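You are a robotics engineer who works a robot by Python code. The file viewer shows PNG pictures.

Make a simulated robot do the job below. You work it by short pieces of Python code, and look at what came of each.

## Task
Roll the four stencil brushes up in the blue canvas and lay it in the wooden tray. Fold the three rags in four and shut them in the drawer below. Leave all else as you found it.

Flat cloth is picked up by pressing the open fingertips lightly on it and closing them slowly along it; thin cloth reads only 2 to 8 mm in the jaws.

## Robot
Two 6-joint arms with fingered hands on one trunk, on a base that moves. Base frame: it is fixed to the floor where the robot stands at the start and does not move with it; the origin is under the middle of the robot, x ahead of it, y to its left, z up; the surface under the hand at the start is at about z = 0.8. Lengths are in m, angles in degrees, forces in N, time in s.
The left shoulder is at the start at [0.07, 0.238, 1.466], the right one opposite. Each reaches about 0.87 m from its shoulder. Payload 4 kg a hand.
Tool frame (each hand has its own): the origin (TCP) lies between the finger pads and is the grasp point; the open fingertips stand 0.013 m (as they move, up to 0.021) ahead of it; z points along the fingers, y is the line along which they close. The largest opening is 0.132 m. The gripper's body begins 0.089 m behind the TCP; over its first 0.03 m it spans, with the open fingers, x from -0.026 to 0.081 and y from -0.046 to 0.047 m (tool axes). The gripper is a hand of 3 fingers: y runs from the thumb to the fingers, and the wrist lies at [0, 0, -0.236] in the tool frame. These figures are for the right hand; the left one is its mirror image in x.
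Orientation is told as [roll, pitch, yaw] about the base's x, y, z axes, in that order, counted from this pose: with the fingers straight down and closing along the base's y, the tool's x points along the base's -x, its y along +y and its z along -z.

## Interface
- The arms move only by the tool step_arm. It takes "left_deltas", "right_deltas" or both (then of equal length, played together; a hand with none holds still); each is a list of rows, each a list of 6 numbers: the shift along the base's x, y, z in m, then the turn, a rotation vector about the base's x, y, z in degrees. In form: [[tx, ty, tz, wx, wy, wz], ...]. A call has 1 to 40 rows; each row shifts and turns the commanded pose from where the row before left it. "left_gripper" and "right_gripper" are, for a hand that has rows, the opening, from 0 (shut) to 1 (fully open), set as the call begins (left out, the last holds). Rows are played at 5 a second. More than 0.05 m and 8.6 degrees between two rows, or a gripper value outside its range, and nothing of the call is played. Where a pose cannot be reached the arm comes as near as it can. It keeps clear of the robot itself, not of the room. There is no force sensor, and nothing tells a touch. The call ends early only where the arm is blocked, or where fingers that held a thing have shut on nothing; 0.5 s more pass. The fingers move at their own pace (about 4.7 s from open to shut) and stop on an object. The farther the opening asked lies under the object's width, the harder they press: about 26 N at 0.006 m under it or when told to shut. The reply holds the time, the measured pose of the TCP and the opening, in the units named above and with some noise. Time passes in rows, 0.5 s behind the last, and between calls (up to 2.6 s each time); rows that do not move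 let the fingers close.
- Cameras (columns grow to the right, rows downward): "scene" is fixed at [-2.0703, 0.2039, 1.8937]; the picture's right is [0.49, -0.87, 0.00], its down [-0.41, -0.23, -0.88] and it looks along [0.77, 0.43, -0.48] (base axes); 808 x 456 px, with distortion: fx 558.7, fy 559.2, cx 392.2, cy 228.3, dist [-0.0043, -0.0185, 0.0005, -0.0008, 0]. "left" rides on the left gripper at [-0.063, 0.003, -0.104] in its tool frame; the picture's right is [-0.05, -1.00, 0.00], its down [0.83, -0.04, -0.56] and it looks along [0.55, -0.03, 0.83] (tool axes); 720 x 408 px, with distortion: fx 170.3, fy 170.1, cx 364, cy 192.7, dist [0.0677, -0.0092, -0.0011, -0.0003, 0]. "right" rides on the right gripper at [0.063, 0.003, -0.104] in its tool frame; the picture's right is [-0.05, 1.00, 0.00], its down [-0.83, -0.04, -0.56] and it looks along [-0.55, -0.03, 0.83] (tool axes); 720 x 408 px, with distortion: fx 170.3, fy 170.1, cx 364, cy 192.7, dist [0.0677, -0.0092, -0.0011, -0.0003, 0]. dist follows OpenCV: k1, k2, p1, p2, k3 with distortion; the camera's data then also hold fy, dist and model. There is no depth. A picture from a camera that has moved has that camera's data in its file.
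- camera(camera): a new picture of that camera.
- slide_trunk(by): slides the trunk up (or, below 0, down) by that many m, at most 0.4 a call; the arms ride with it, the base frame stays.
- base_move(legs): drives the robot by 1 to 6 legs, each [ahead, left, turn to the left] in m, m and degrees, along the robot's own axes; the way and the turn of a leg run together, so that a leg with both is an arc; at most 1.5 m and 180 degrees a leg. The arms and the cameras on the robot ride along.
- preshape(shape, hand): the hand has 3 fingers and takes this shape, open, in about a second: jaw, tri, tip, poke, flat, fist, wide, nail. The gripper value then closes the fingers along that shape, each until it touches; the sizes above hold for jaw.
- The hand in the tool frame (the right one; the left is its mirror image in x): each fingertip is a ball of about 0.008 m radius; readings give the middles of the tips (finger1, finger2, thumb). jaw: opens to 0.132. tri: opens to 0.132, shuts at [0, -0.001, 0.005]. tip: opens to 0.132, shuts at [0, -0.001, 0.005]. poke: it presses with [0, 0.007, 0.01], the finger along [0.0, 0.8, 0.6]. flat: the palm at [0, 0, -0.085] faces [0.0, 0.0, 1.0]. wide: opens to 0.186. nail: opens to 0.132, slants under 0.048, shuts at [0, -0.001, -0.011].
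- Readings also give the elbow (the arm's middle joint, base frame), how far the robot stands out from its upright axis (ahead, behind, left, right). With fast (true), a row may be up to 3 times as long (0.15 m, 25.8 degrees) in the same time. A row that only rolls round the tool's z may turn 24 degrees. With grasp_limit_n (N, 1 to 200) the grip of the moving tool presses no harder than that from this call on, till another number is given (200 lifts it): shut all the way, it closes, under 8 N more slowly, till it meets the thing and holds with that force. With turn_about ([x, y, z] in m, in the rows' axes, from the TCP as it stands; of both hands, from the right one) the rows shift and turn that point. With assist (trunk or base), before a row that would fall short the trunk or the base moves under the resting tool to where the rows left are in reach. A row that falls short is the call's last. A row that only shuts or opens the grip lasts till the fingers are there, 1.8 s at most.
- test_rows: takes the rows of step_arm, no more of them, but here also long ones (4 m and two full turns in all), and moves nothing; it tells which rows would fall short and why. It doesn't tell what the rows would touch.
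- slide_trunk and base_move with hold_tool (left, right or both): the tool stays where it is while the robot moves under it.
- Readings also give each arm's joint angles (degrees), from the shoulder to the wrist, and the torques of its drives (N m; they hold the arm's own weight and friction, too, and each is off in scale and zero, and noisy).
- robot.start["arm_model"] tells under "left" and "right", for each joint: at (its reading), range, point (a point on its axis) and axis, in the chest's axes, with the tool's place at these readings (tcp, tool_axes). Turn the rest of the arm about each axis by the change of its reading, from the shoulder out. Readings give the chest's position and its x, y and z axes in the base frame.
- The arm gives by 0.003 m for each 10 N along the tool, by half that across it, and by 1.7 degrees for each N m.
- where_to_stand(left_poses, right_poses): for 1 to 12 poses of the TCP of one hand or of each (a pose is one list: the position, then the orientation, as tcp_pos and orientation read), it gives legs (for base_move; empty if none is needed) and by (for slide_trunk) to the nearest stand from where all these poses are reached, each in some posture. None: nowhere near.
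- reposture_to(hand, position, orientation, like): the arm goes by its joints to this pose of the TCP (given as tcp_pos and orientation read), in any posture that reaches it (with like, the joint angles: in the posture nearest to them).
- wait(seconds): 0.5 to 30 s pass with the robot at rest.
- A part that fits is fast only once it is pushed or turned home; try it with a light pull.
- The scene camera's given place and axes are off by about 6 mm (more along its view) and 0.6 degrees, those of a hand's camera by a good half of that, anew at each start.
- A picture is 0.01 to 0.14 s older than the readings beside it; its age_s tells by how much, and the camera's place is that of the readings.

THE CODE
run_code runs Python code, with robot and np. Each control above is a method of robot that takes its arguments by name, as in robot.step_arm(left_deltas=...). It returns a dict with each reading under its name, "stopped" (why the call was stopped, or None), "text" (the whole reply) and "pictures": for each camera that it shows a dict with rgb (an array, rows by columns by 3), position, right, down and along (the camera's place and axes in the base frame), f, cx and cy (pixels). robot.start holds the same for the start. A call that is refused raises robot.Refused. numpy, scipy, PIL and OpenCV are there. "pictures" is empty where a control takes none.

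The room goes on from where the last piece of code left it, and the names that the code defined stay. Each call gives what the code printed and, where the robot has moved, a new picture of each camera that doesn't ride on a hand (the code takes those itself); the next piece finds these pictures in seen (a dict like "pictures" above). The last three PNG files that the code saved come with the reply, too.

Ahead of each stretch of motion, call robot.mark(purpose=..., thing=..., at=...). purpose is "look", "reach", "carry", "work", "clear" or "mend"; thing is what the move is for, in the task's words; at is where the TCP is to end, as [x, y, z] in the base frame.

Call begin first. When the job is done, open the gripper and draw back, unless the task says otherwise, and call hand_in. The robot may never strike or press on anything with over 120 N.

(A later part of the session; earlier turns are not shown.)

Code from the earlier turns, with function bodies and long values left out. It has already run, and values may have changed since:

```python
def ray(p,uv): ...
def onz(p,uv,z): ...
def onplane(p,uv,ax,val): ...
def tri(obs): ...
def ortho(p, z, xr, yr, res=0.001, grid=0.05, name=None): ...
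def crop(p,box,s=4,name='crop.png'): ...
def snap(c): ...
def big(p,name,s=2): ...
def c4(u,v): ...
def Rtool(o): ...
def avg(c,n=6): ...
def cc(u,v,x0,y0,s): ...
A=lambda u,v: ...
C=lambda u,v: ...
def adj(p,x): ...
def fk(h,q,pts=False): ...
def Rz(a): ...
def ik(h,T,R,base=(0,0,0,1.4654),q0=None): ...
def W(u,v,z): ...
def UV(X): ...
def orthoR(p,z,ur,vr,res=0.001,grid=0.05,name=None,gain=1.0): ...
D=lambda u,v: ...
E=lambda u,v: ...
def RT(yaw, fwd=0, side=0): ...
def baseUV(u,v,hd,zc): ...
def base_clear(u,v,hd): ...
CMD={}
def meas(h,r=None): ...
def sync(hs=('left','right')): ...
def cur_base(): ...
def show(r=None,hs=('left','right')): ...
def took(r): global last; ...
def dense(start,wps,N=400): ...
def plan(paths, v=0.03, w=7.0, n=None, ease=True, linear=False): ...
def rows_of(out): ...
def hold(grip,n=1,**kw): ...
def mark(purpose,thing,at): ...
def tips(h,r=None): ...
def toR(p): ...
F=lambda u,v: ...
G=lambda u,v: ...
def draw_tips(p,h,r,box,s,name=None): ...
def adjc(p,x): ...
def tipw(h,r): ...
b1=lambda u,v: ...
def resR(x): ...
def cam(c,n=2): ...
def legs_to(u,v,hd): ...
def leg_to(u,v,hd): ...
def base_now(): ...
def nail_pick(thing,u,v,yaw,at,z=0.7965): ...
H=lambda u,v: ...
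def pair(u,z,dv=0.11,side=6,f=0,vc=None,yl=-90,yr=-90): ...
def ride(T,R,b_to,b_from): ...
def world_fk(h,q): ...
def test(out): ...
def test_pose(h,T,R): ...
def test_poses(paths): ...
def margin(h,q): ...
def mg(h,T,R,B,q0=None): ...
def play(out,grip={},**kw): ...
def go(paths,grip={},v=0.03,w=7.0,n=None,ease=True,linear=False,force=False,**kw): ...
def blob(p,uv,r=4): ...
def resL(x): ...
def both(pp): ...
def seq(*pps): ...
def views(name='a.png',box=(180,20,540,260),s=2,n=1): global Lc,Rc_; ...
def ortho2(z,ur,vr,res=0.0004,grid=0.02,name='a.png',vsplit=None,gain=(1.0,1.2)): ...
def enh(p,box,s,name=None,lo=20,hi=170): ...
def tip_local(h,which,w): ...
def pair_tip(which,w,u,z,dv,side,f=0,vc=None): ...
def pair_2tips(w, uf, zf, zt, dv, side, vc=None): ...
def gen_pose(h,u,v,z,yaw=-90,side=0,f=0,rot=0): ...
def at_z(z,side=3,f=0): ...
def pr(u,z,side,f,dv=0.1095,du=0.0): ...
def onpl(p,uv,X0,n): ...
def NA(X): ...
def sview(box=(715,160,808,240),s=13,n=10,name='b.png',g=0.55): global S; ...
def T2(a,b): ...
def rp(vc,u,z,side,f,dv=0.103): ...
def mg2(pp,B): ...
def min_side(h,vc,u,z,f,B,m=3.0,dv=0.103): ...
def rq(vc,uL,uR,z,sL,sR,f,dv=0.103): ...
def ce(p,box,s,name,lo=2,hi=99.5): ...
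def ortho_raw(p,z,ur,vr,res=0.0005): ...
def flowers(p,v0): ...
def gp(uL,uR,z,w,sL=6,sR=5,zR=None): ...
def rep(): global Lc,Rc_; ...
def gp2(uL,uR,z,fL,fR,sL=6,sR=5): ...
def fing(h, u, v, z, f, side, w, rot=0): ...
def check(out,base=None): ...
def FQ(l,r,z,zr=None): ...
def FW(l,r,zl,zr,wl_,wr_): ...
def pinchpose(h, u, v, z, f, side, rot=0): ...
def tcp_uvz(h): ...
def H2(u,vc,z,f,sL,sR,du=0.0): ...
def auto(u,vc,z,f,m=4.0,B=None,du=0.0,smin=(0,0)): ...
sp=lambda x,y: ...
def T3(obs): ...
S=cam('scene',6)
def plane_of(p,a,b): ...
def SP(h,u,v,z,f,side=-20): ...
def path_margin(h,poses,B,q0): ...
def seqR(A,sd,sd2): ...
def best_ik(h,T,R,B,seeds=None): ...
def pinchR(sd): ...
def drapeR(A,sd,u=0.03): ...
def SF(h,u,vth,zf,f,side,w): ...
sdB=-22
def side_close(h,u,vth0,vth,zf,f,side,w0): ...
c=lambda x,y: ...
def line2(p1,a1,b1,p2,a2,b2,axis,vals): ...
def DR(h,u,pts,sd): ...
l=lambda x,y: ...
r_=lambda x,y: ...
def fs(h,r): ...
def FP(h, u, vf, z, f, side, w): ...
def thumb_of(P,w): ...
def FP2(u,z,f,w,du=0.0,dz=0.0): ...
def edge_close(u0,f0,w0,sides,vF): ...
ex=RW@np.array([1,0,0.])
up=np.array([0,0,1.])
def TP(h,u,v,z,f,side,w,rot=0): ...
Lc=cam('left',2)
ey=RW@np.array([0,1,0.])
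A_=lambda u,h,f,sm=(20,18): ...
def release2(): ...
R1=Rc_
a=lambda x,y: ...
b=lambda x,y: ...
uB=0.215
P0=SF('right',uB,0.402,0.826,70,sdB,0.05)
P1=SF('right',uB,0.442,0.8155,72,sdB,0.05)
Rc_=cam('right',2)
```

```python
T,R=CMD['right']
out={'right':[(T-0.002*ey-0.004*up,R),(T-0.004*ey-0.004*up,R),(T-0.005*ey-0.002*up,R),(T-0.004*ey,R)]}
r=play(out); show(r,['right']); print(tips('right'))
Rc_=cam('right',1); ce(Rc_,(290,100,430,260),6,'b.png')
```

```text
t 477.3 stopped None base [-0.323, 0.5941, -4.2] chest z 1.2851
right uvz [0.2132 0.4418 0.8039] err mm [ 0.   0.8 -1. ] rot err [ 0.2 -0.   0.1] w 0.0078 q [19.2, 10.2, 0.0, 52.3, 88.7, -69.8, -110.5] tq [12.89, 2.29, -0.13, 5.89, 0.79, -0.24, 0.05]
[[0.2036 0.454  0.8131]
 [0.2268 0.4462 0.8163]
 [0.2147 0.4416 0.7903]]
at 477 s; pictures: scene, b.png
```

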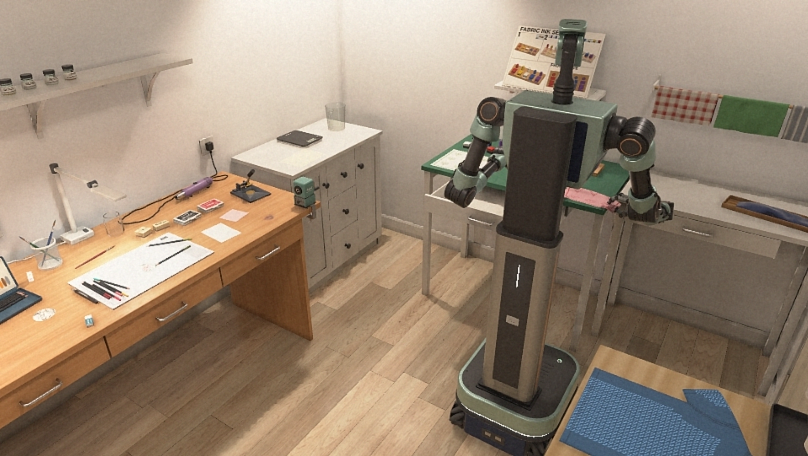

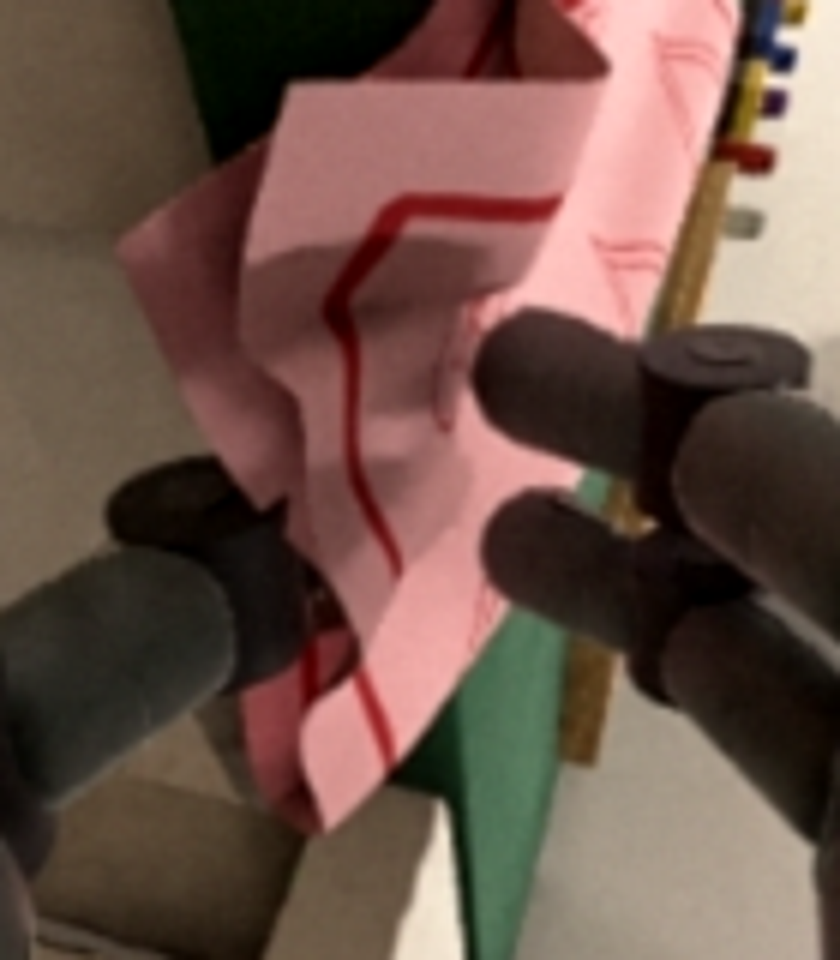

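```python
T,R=CMD['right']
r=play({'right':[(T+0.002*k*up+0.0004*k*ey,R) for k in (1,2,3,4)]},{'right':0.0}); show(r,['right']); print(tips('right'))
mark('work','pink rag',W(0.075,0.86,0.74))
go({'right':[SP('right',uB-0.002,0.445,0.84,72,sdB),SP('right',uB-0.002,0.48,0.925,66,sdB)]},v=0.02)
Rc_=cam('right',1); crop(Rc_,(130,0,560,300),3,'a.png')
sview((540,150,660,230),10,3,'b.png',g=0.9)
```

```text
t 478.6 stopped None base [-0.323, 0.594, -4.2] chest z 1.2851
right uvz [0.2135 0.4427 0.8118] err mm [ 0.4  0.1 -1.1] rot err [0.1 0.  0.1] w 0.0 q [18.4, 10.3, 0.0, 55.1, 88.0, -69.8, -108.3] tq [13.1, 1.42, -0.19, 6.42, 1.13, -0.43, 0.01]
[[0.2048 0.4545 0.8144]
 [0.2266 0.4451 0.8173]
 [0.2158 0.4463 0.8048]]
check right rows 8 min margin 19.7 at 7 worst err 0.0000 q end [ 14.   8.   0.  87.  71. -73. -80.]
t 480.6 stopped None base [-0.323, 0.5941, -4.2] chest z 1.2851
right uvz [0.2128 0.481  0.9244] err mm [-0.2  1.  -0.6] rot err [ 0.1 -0.1 -0.1] w 0.0 q [13.6, 7.5, 0.0, 87.3, 70.0, -72.8, -79.8] tq [12.24, 1.94, -0.18, 6.55, 0.87, 0.28, 0.0]
at 481 s; pictures: scene, a.png, b.png
```

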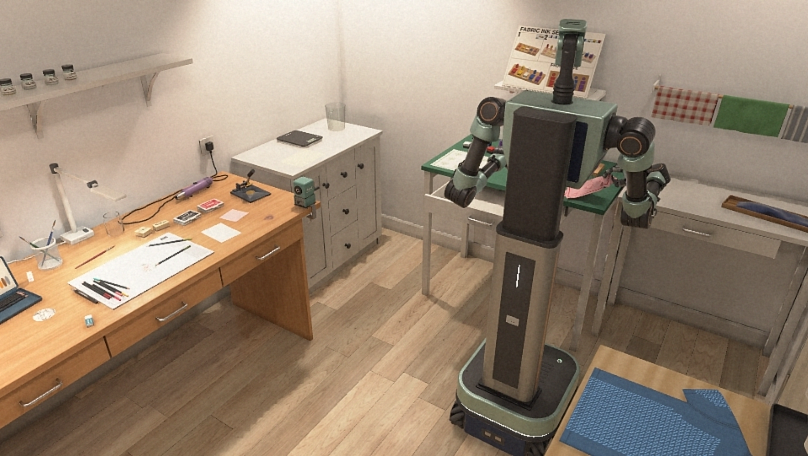

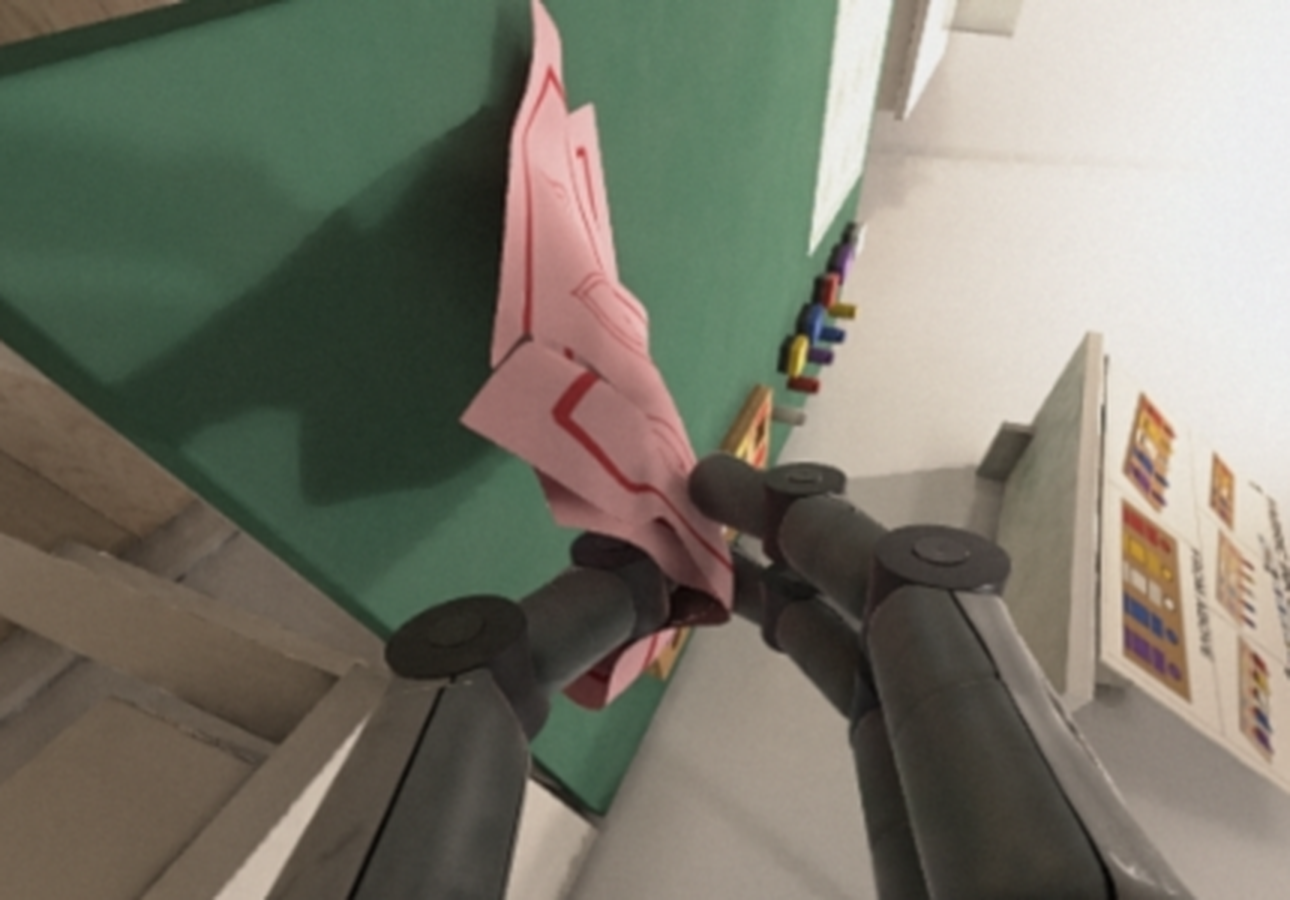

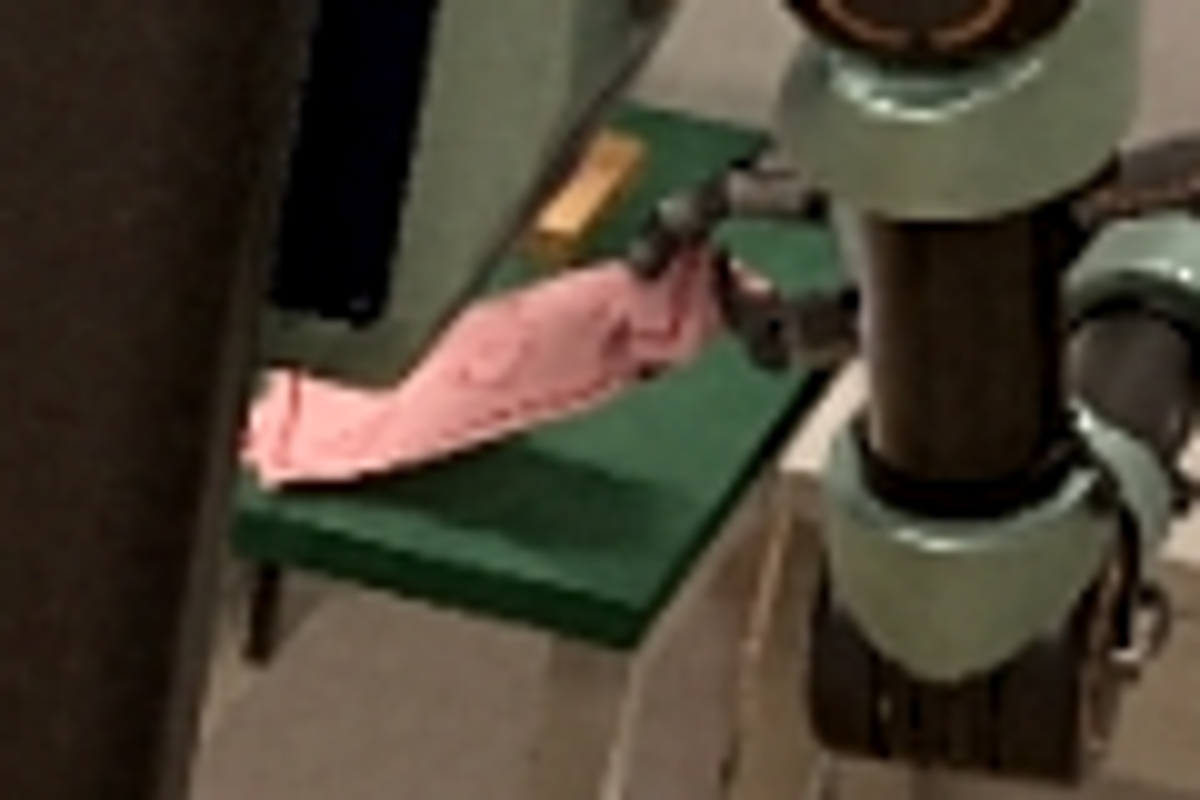

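```python
took(robot.slide_trunk(by=0.125)); sync(); show()
Rc_=cam('right',1); crop(Rc_,(60,0,500,280),3,'a.png'); sview((540,130,660,230),8,2,'b.png',g=0.9)
```

```text
t 486.2 stopped None base [-0.323, 0.5941, -4.2] chest z 1.4096
left uvz [0.0997 0.7815 0.9888] err mm [0. 0. 0.] rot err [0. 0. 0.] w 0.0249 q [-17.8, 14.9, 0.0, 123.7, 26.6, -61.8, 1.0] tq [3.83, 3.74, 0.36, 6.17, 0.24, 0.42, 0.16]
right uvz [0.2131 0.4815 1.0484] err mm [0. 0. 0.] rot err [0. 0. 0.] w 0.0 q [13.6, 7.4, 0.0, 87.2, 70.1, -72.8, -79.9] tq [12.24, 1.72, -0.11, 7.16, 0.69, 0.19, 0.09]
at 487 s; pictures: scene, a.png, b.png
```

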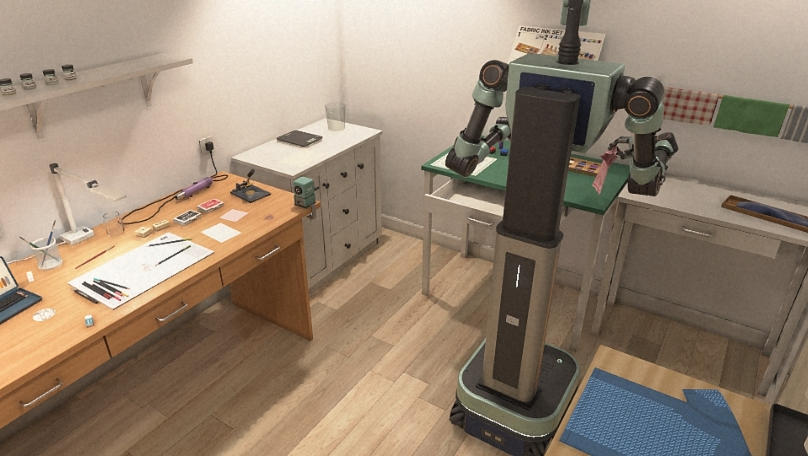

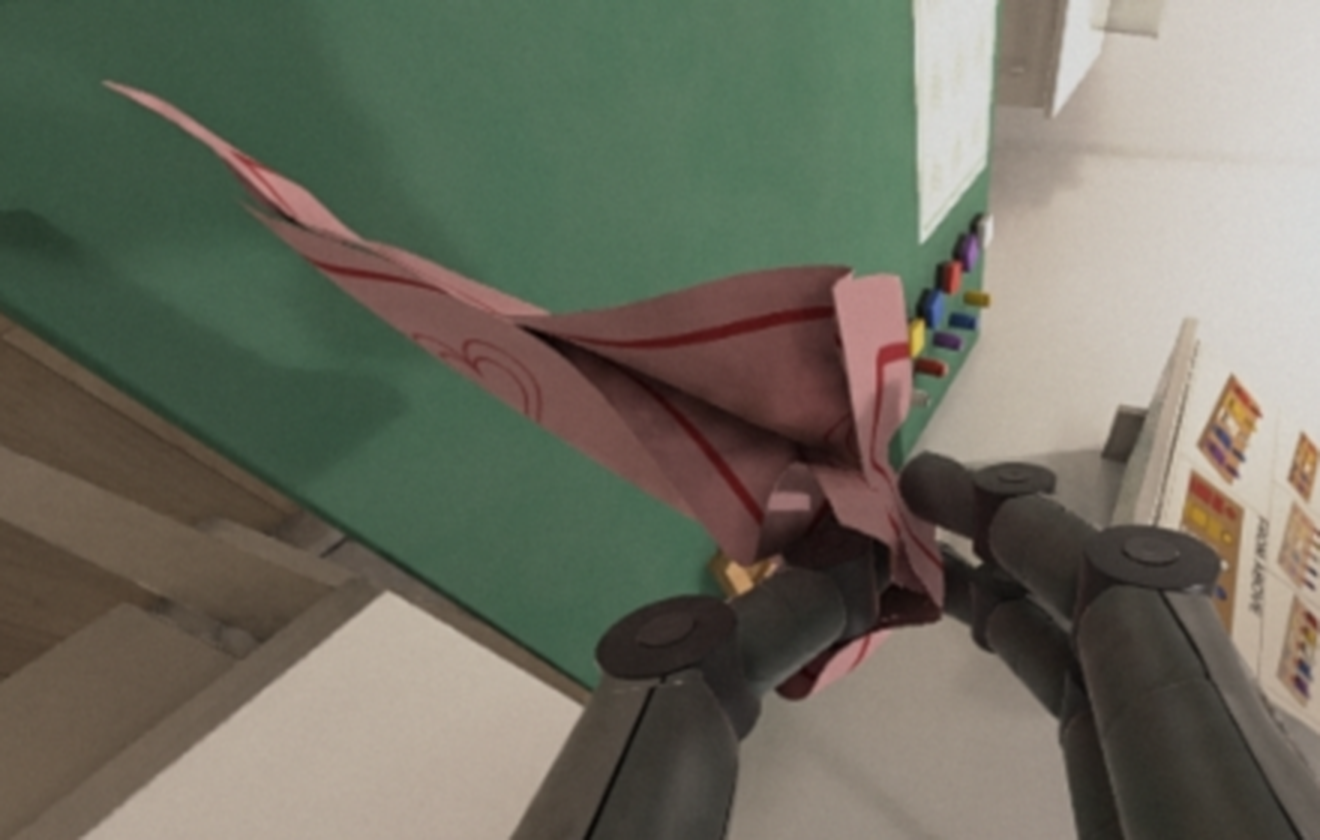

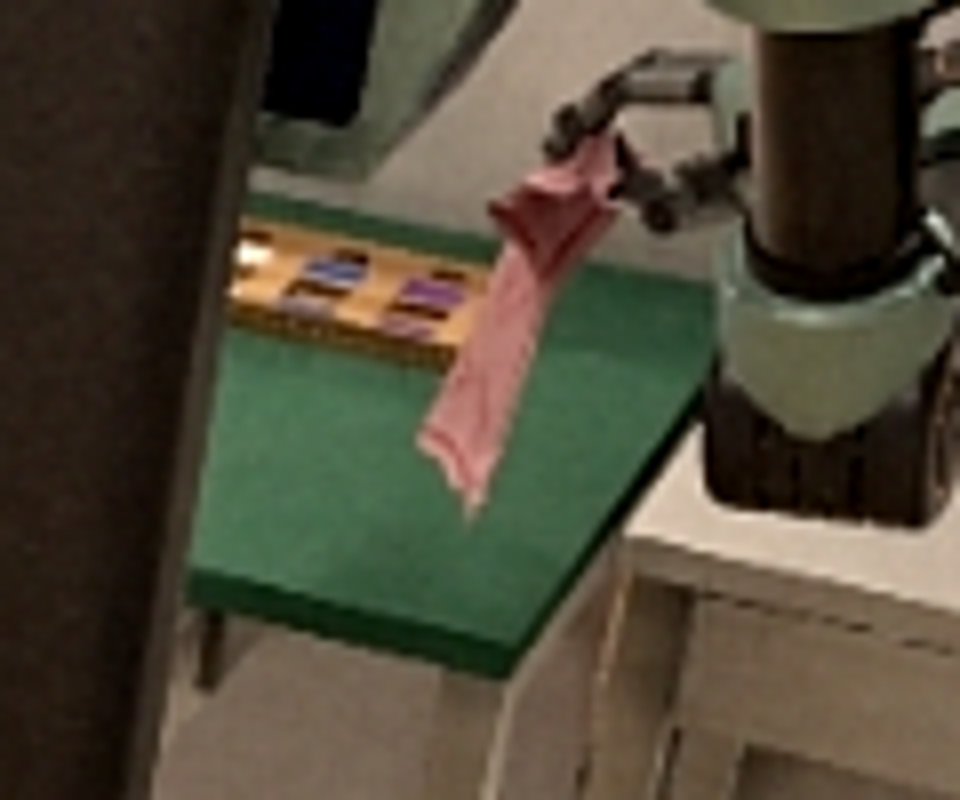

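```python
mark('carry','pink rag',W(0.075,0.85,0.95))
leg=leg_to(-0.372,1.10,0); print(leg)
took(robot.base_move(legs=[leg])); sync(); show(); print(base_now())
vr0=UV(CMD['right'][0])[1]; vl0=UV(CMD['left'][0])[1]
Rp=[SP('right',0.15,vr0-0.04,1.04,50,sdB),SP('right',0.085,0.905,1.01,26,sdB),SP('right',0.072,0.855,0.95,6,sdB)]
Lp=[gen_pose('left',0.09,vl0-0.02,0.975,side=23,f=40),gen_pose('left',0.085,vl0-0.05,0.945,side=32,f=37),gen_pose('left',0.08,vl0-0.08,0.92,side=41,f=34)]
go({'left':Lp,'right':Rp},v=0.022,w=5.5)
views('a.png',(130,0,560,300),2,1)
sview((460,130,600,240),8,4,'b.png',g=0.8)
ce(Rc_,(250,0,420,200),6,'c.png')
```

```text
[-0.004900264195892212, 0.531794987213756, -0.09999999999999964]
t 490.6 stopped None base [-0.2935, 1.1284, -3.5] chest z 1.4096
left uvz [0.0906 1.3212 0.9893] err mm [0. 0. 0.] rot err [0. 0. 0.] w 0.0249 q [-17.8, 15.0, 0.0, 123.8, 26.6, -61.9, 1.1] tq [3.06, 3.64, 0.36, 5.93, 0.32, 0.55, 0.09]
right uvz [0.2062 1.0216 1.0494] err mm [0. 0. 0.] rot err [0. 0. 0.] w 0.0 q [13.6, 7.5, 0.0, 87.3, 70.1, -72.8, -79.8] tq [11.86, 1.28, -0.14, 6.93, 0.72, 0.29, 0.05]
[-0.3773  1.1032  0.8   ]
check left rows 14 min margin 19.5 at 13 worst err 0.0001 q end [-10.  10.   0. 101.  56. -65. -23.]
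check right rows 14 min margin 20.1 at 0 worst err 0.0000 q end [ -9.  11.   0. 119.  15. -86. -82.]
t 494.0 stopped None base [-0.2935, 1.1285, -3.5] chest z 1.4097
left uvz [0.0798 1.2401 0.9202] err mm [-0.2 -1.1  0.2] rot err [ 0.1 -0.1 -0. ] w 0.0249 q [-10.9, 10.8, 0.0, 101.6, 56.2, -64.0, -22.3] tq [5.01, 3.07, 0.35, 6.12, 0.65, 0.14, 0.15]
right uvz [0.0715 0.8542 0.9501] err mm [-0.5 -0.8  0.1] rot err [0.1 0.2 0.2] w 0.0 q [-9.5, 10.6, 0.0, 118.9, 14.6, -86.5, -82.6] tq [5.53, 2.44, -0.1, 6.66, 0.01, 0.41, -0.01]
at 495 s; pictures: scene, a.png, b.png, c.png
```

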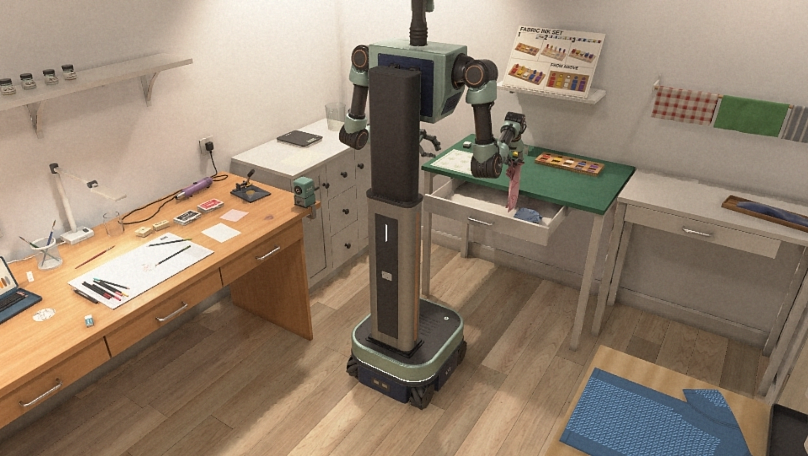

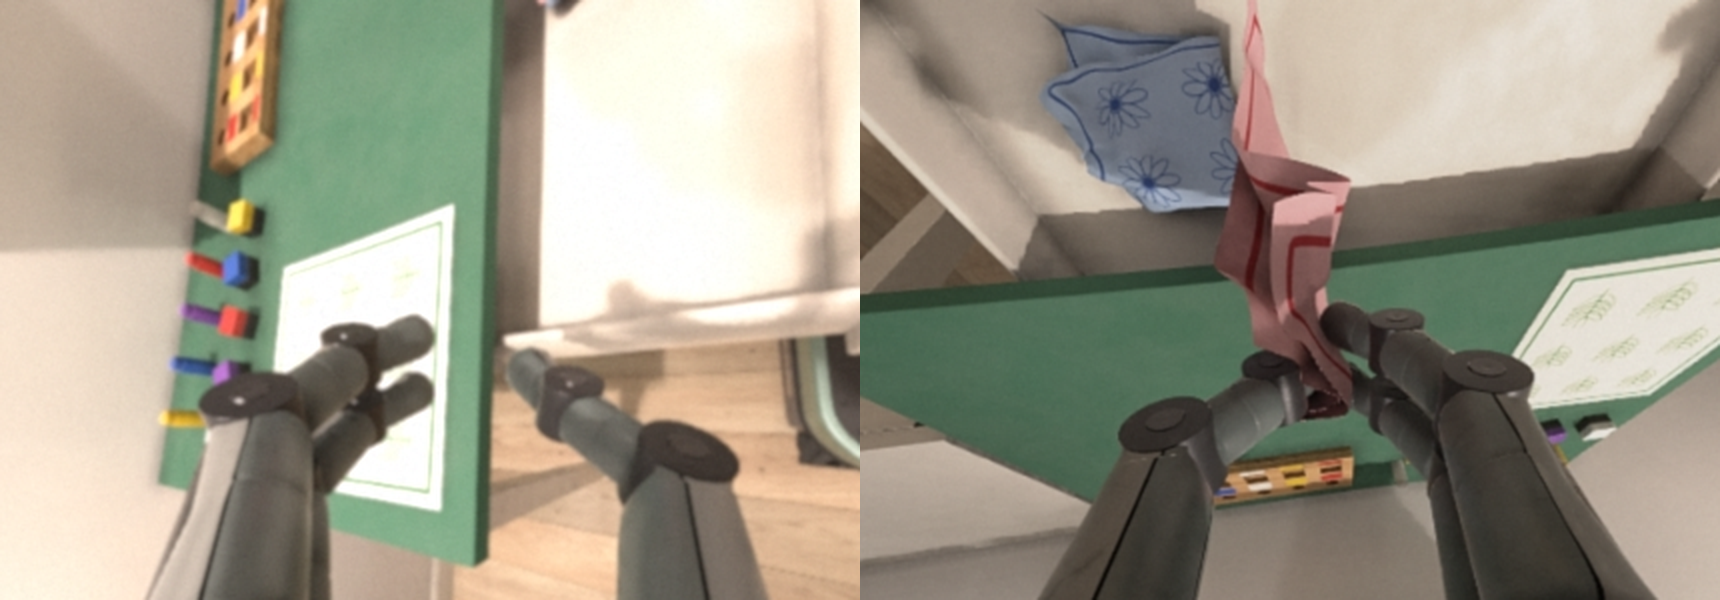

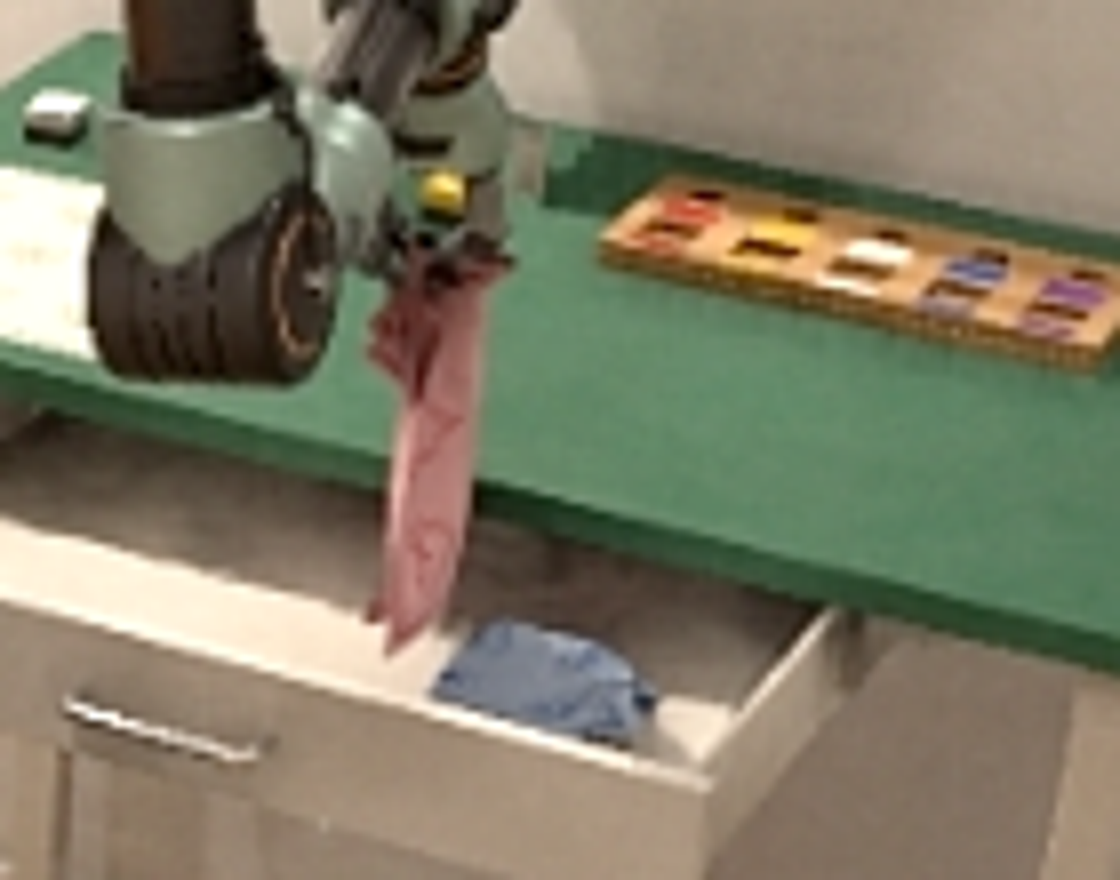

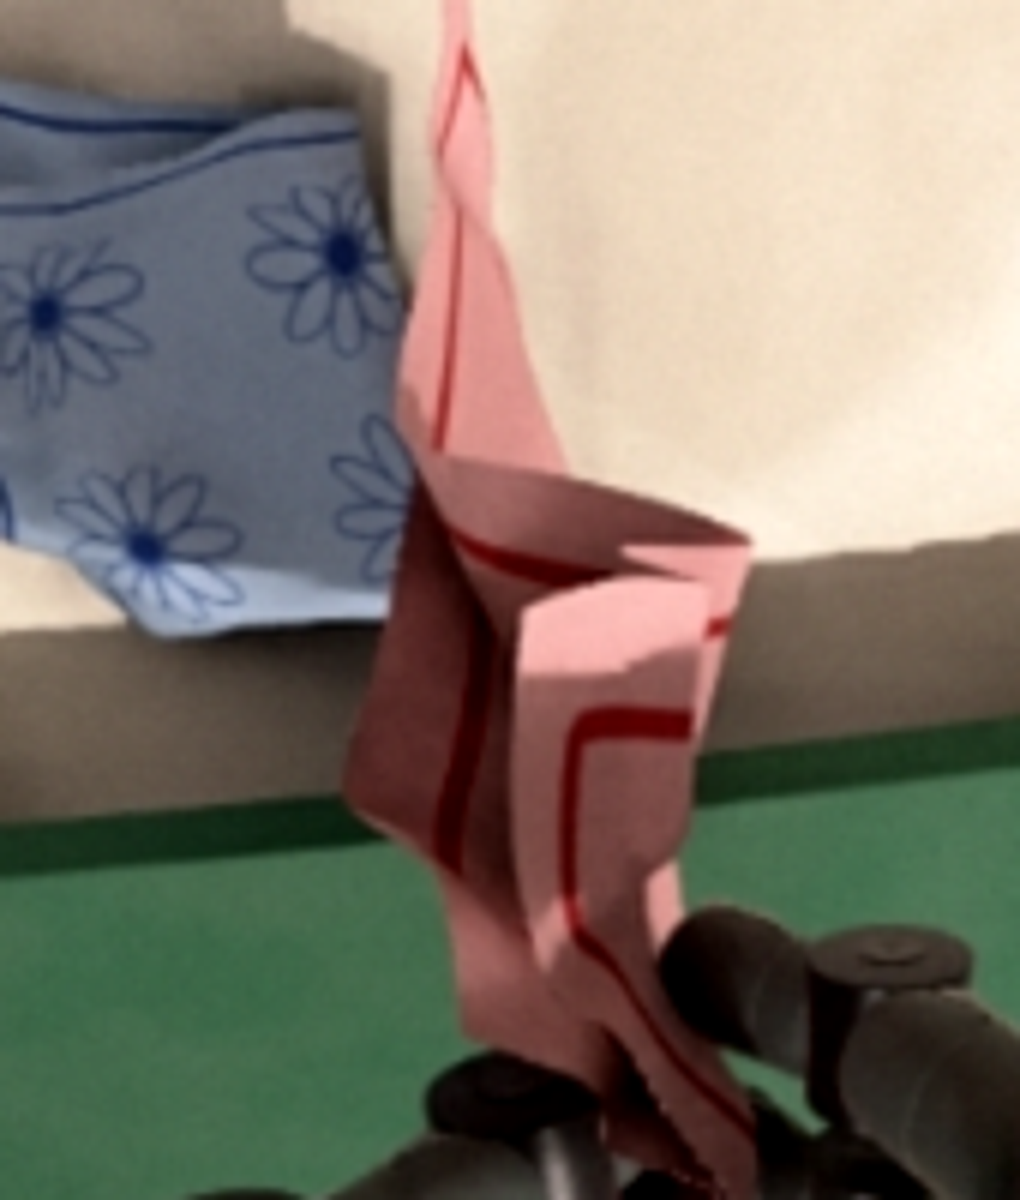

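```python
b=lambda x,y:(S,(460+x/8-.5,130+y/8-.5))
print(T2((Rc_,(250+465/6-.5,45/6-.5)),b(375,605)))
for p in [(390,657),(372,620),(440,620)]:
    print(p,[np.round(UV(onpl(*b(*p),W(u,0,0),ex)),3) for u in (0.01,0.03,0.07,0.12)])
print([np.round(UV(onz(Lc,(401,2),z)),3) for z in (0.72,0.73,0.74,0.75)])
print([np.round(UV(onz(Rc_,(326,0),z)),3) for z in (0.72,0.73,0.74,0.75)])
ce(Lc,(380,0,450,30),14,'b.png')
```

```text
(array([0.0191, 0.8408, 0.7713]), [array([-1.3,  1.1]), array([-0.4,  0. ])])
(390, 657) [array([0.01 , 0.824, 0.748]), array([0.03 , 0.831, 0.737]), array([0.07 , 0.846, 0.715]), array([0.12 , 0.865, 0.688])]
(372, 620) [array([0.01 , 0.836, 0.767]), array([0.03 , 0.844, 0.756]), array([0.07 , 0.859, 0.735]), array([0.12 , 0.878, 0.708])]
(440, 620) [array([0.01 , 0.798, 0.778]), array([0.03 , 0.805, 0.767]), array([0.07 , 0.819, 0.746]), array([0.12 , 0.837, 0.719])]
[array([0.137, 0.824, 0.72 ]), array([0.133, 0.839, 0.73 ]), array([0.129, 0.853, 0.74 ]), array([0.125, 0.868, 0.75 ])]
[array([0.022, 0.841, 0.72 ]), array([0.02 , 0.841, 0.73 ]), array([0.019, 0.841, 0.74 ]), array([0.017, 0.842, 0.75 ])]
at 495 s; pictures: b.png
```

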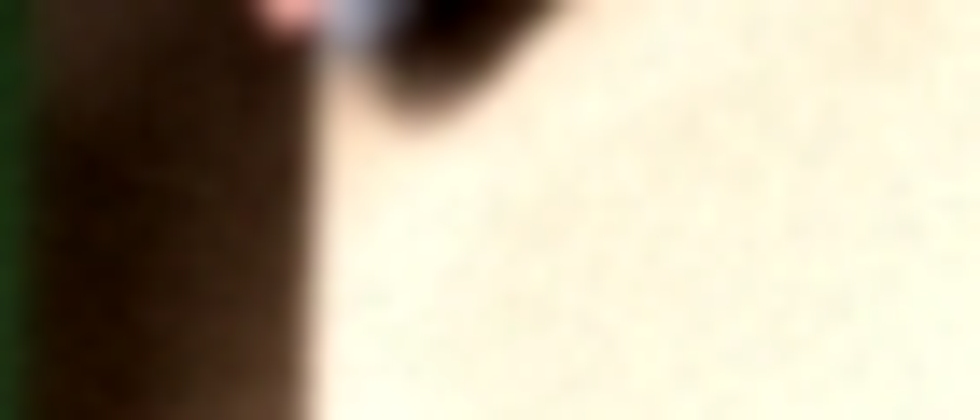

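```python
mark('work','pink rag',W(0.072,0.875,0.742))
go({'right':DR('right',0.072,[(0.863,0.221,6),(0.902,0.200,7),(0.946,0.157,15),(0.98,0.12,25),(0.985,0.102,29)],sdB)},v=0.014,w=4)
views('a.png',(130,0,560,300),2,1)
ortho2(0.715,(-0.06,0.18),(0.77,1.07),0.0004,0.02,'c.png',gain=(0.9,1.2))
sview((455,160,555,235),12,4,'b.png',g=0.8)
```

```text
check right rows 17 min margin 7.8 at 10 worst err 0.0001 q end [ -9.  -1.   0.  88.  30. -58. -95.]
t 499.1 stopped None base [-0.2935, 1.1285, -3.5] chest z 1.4097
right uvz [0.072  0.9841 0.8089] err mm [ 0.  -0.9 -0.1] rot err [ 0.2 -0.2  0.1] w 0.0 q [-8.8, -1.7, 0.0, 88.1, 30.1, -58.3, -95.7] tq [5.92, -0.06, -0.11, 6.41, 0.45, 0.28, 0.02]
at 499 s; pictures: scene, a.png, c.png, b.png
```

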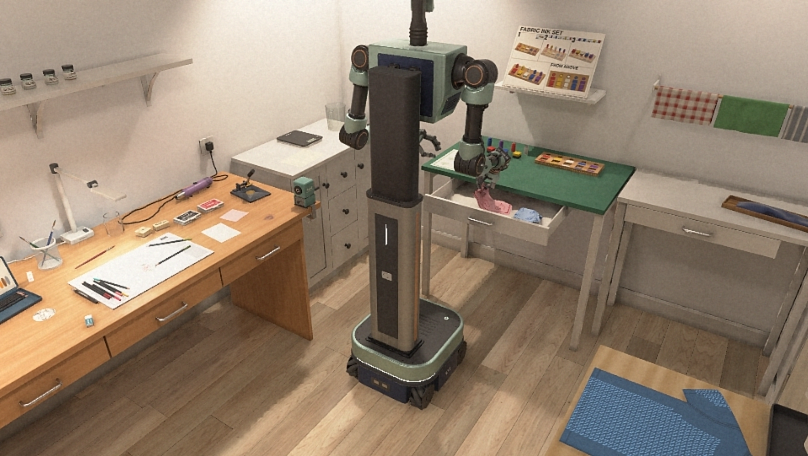

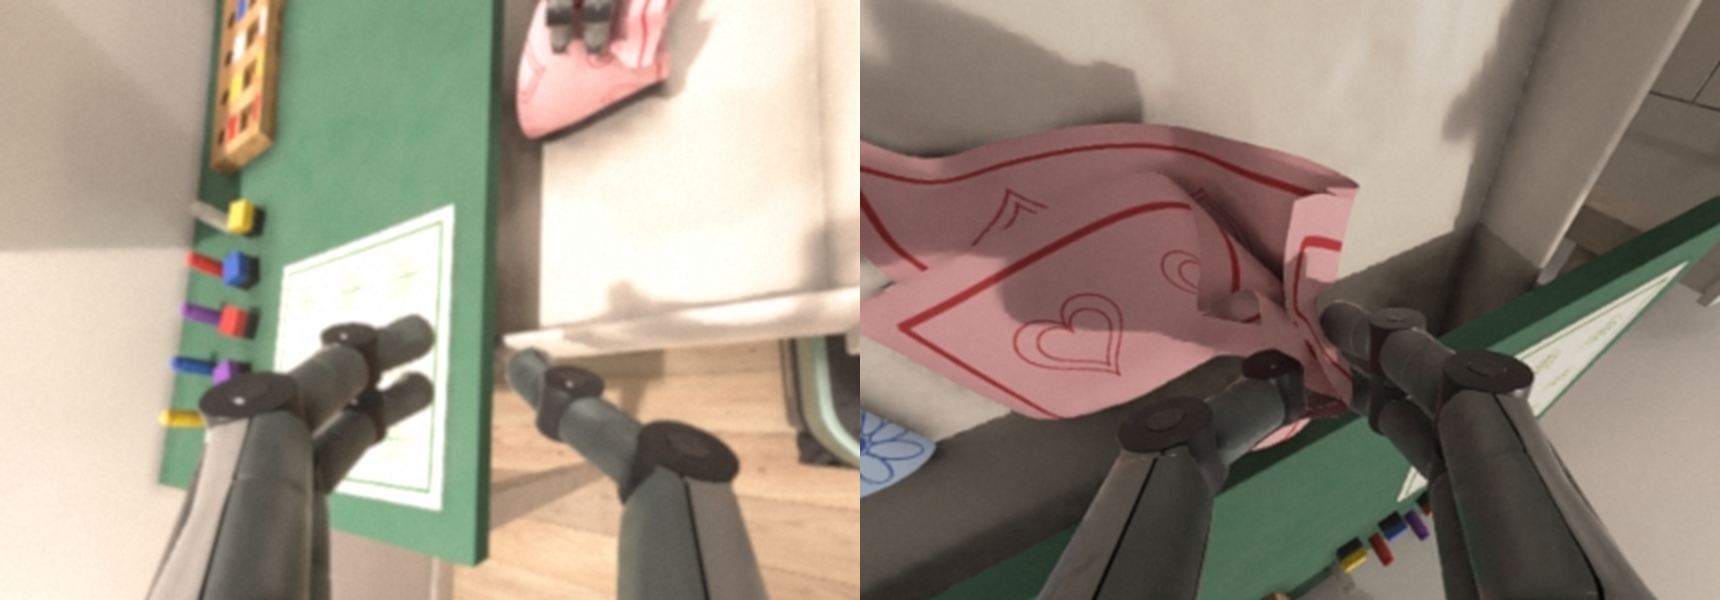

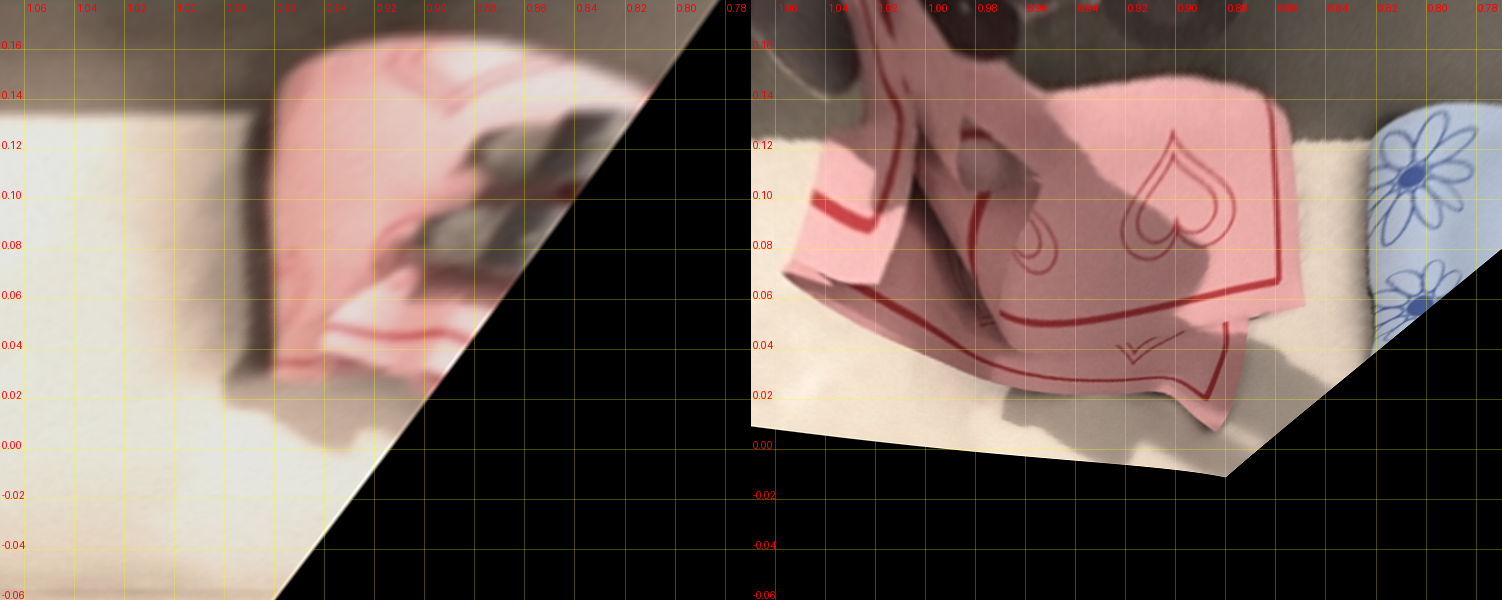

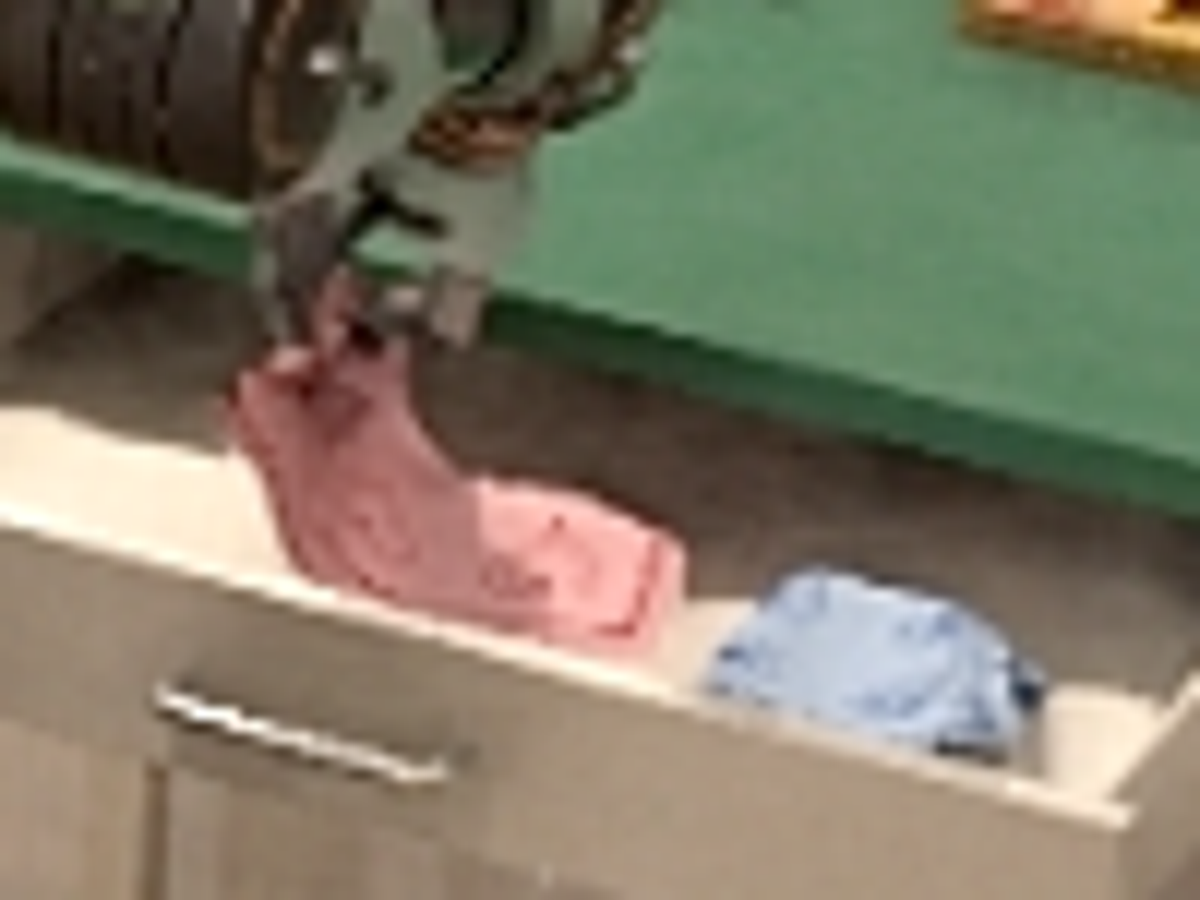

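```python
go({'right':DR('right',0.075,[(0.957,0.092,33),(0.918,0.067,37),(0.882,0.035,40)],sdB)},v=0.013,w=4)
views('a.png',(130,0,560,300),2,1)
ortho2(0.72,(-0.06,0.18),(0.77,1.07),0.0004,0.02,'c.png',gain=(0.9,1.2))
sview((455,165,555,235),12,4,'b.png',g=0.8)
```

```text
check right rows 12 min margin 11.2 at 0 worst err 0.0000 q end [   2.   14.    0.   55.   72.  -52. -124.]
t 502.1 stopped None base [-0.2935, 1.1285, -3.5] chest z 1.4097
right uvz [0.0745 0.8805 0.7417] err mm [-0.5 -1.5 -0.3] rot err [-0.2 -0.1  0.1] w 0.0 q [1.3, 14.0, 0.0, 56.2, 71.0, -52.3, -123.3] tq [6.7, 4.49, -0.2, 5.58, 0.43, -0.08, 0.08]
at 503 s; pictures: scene, a.png, c.png, b.png
```

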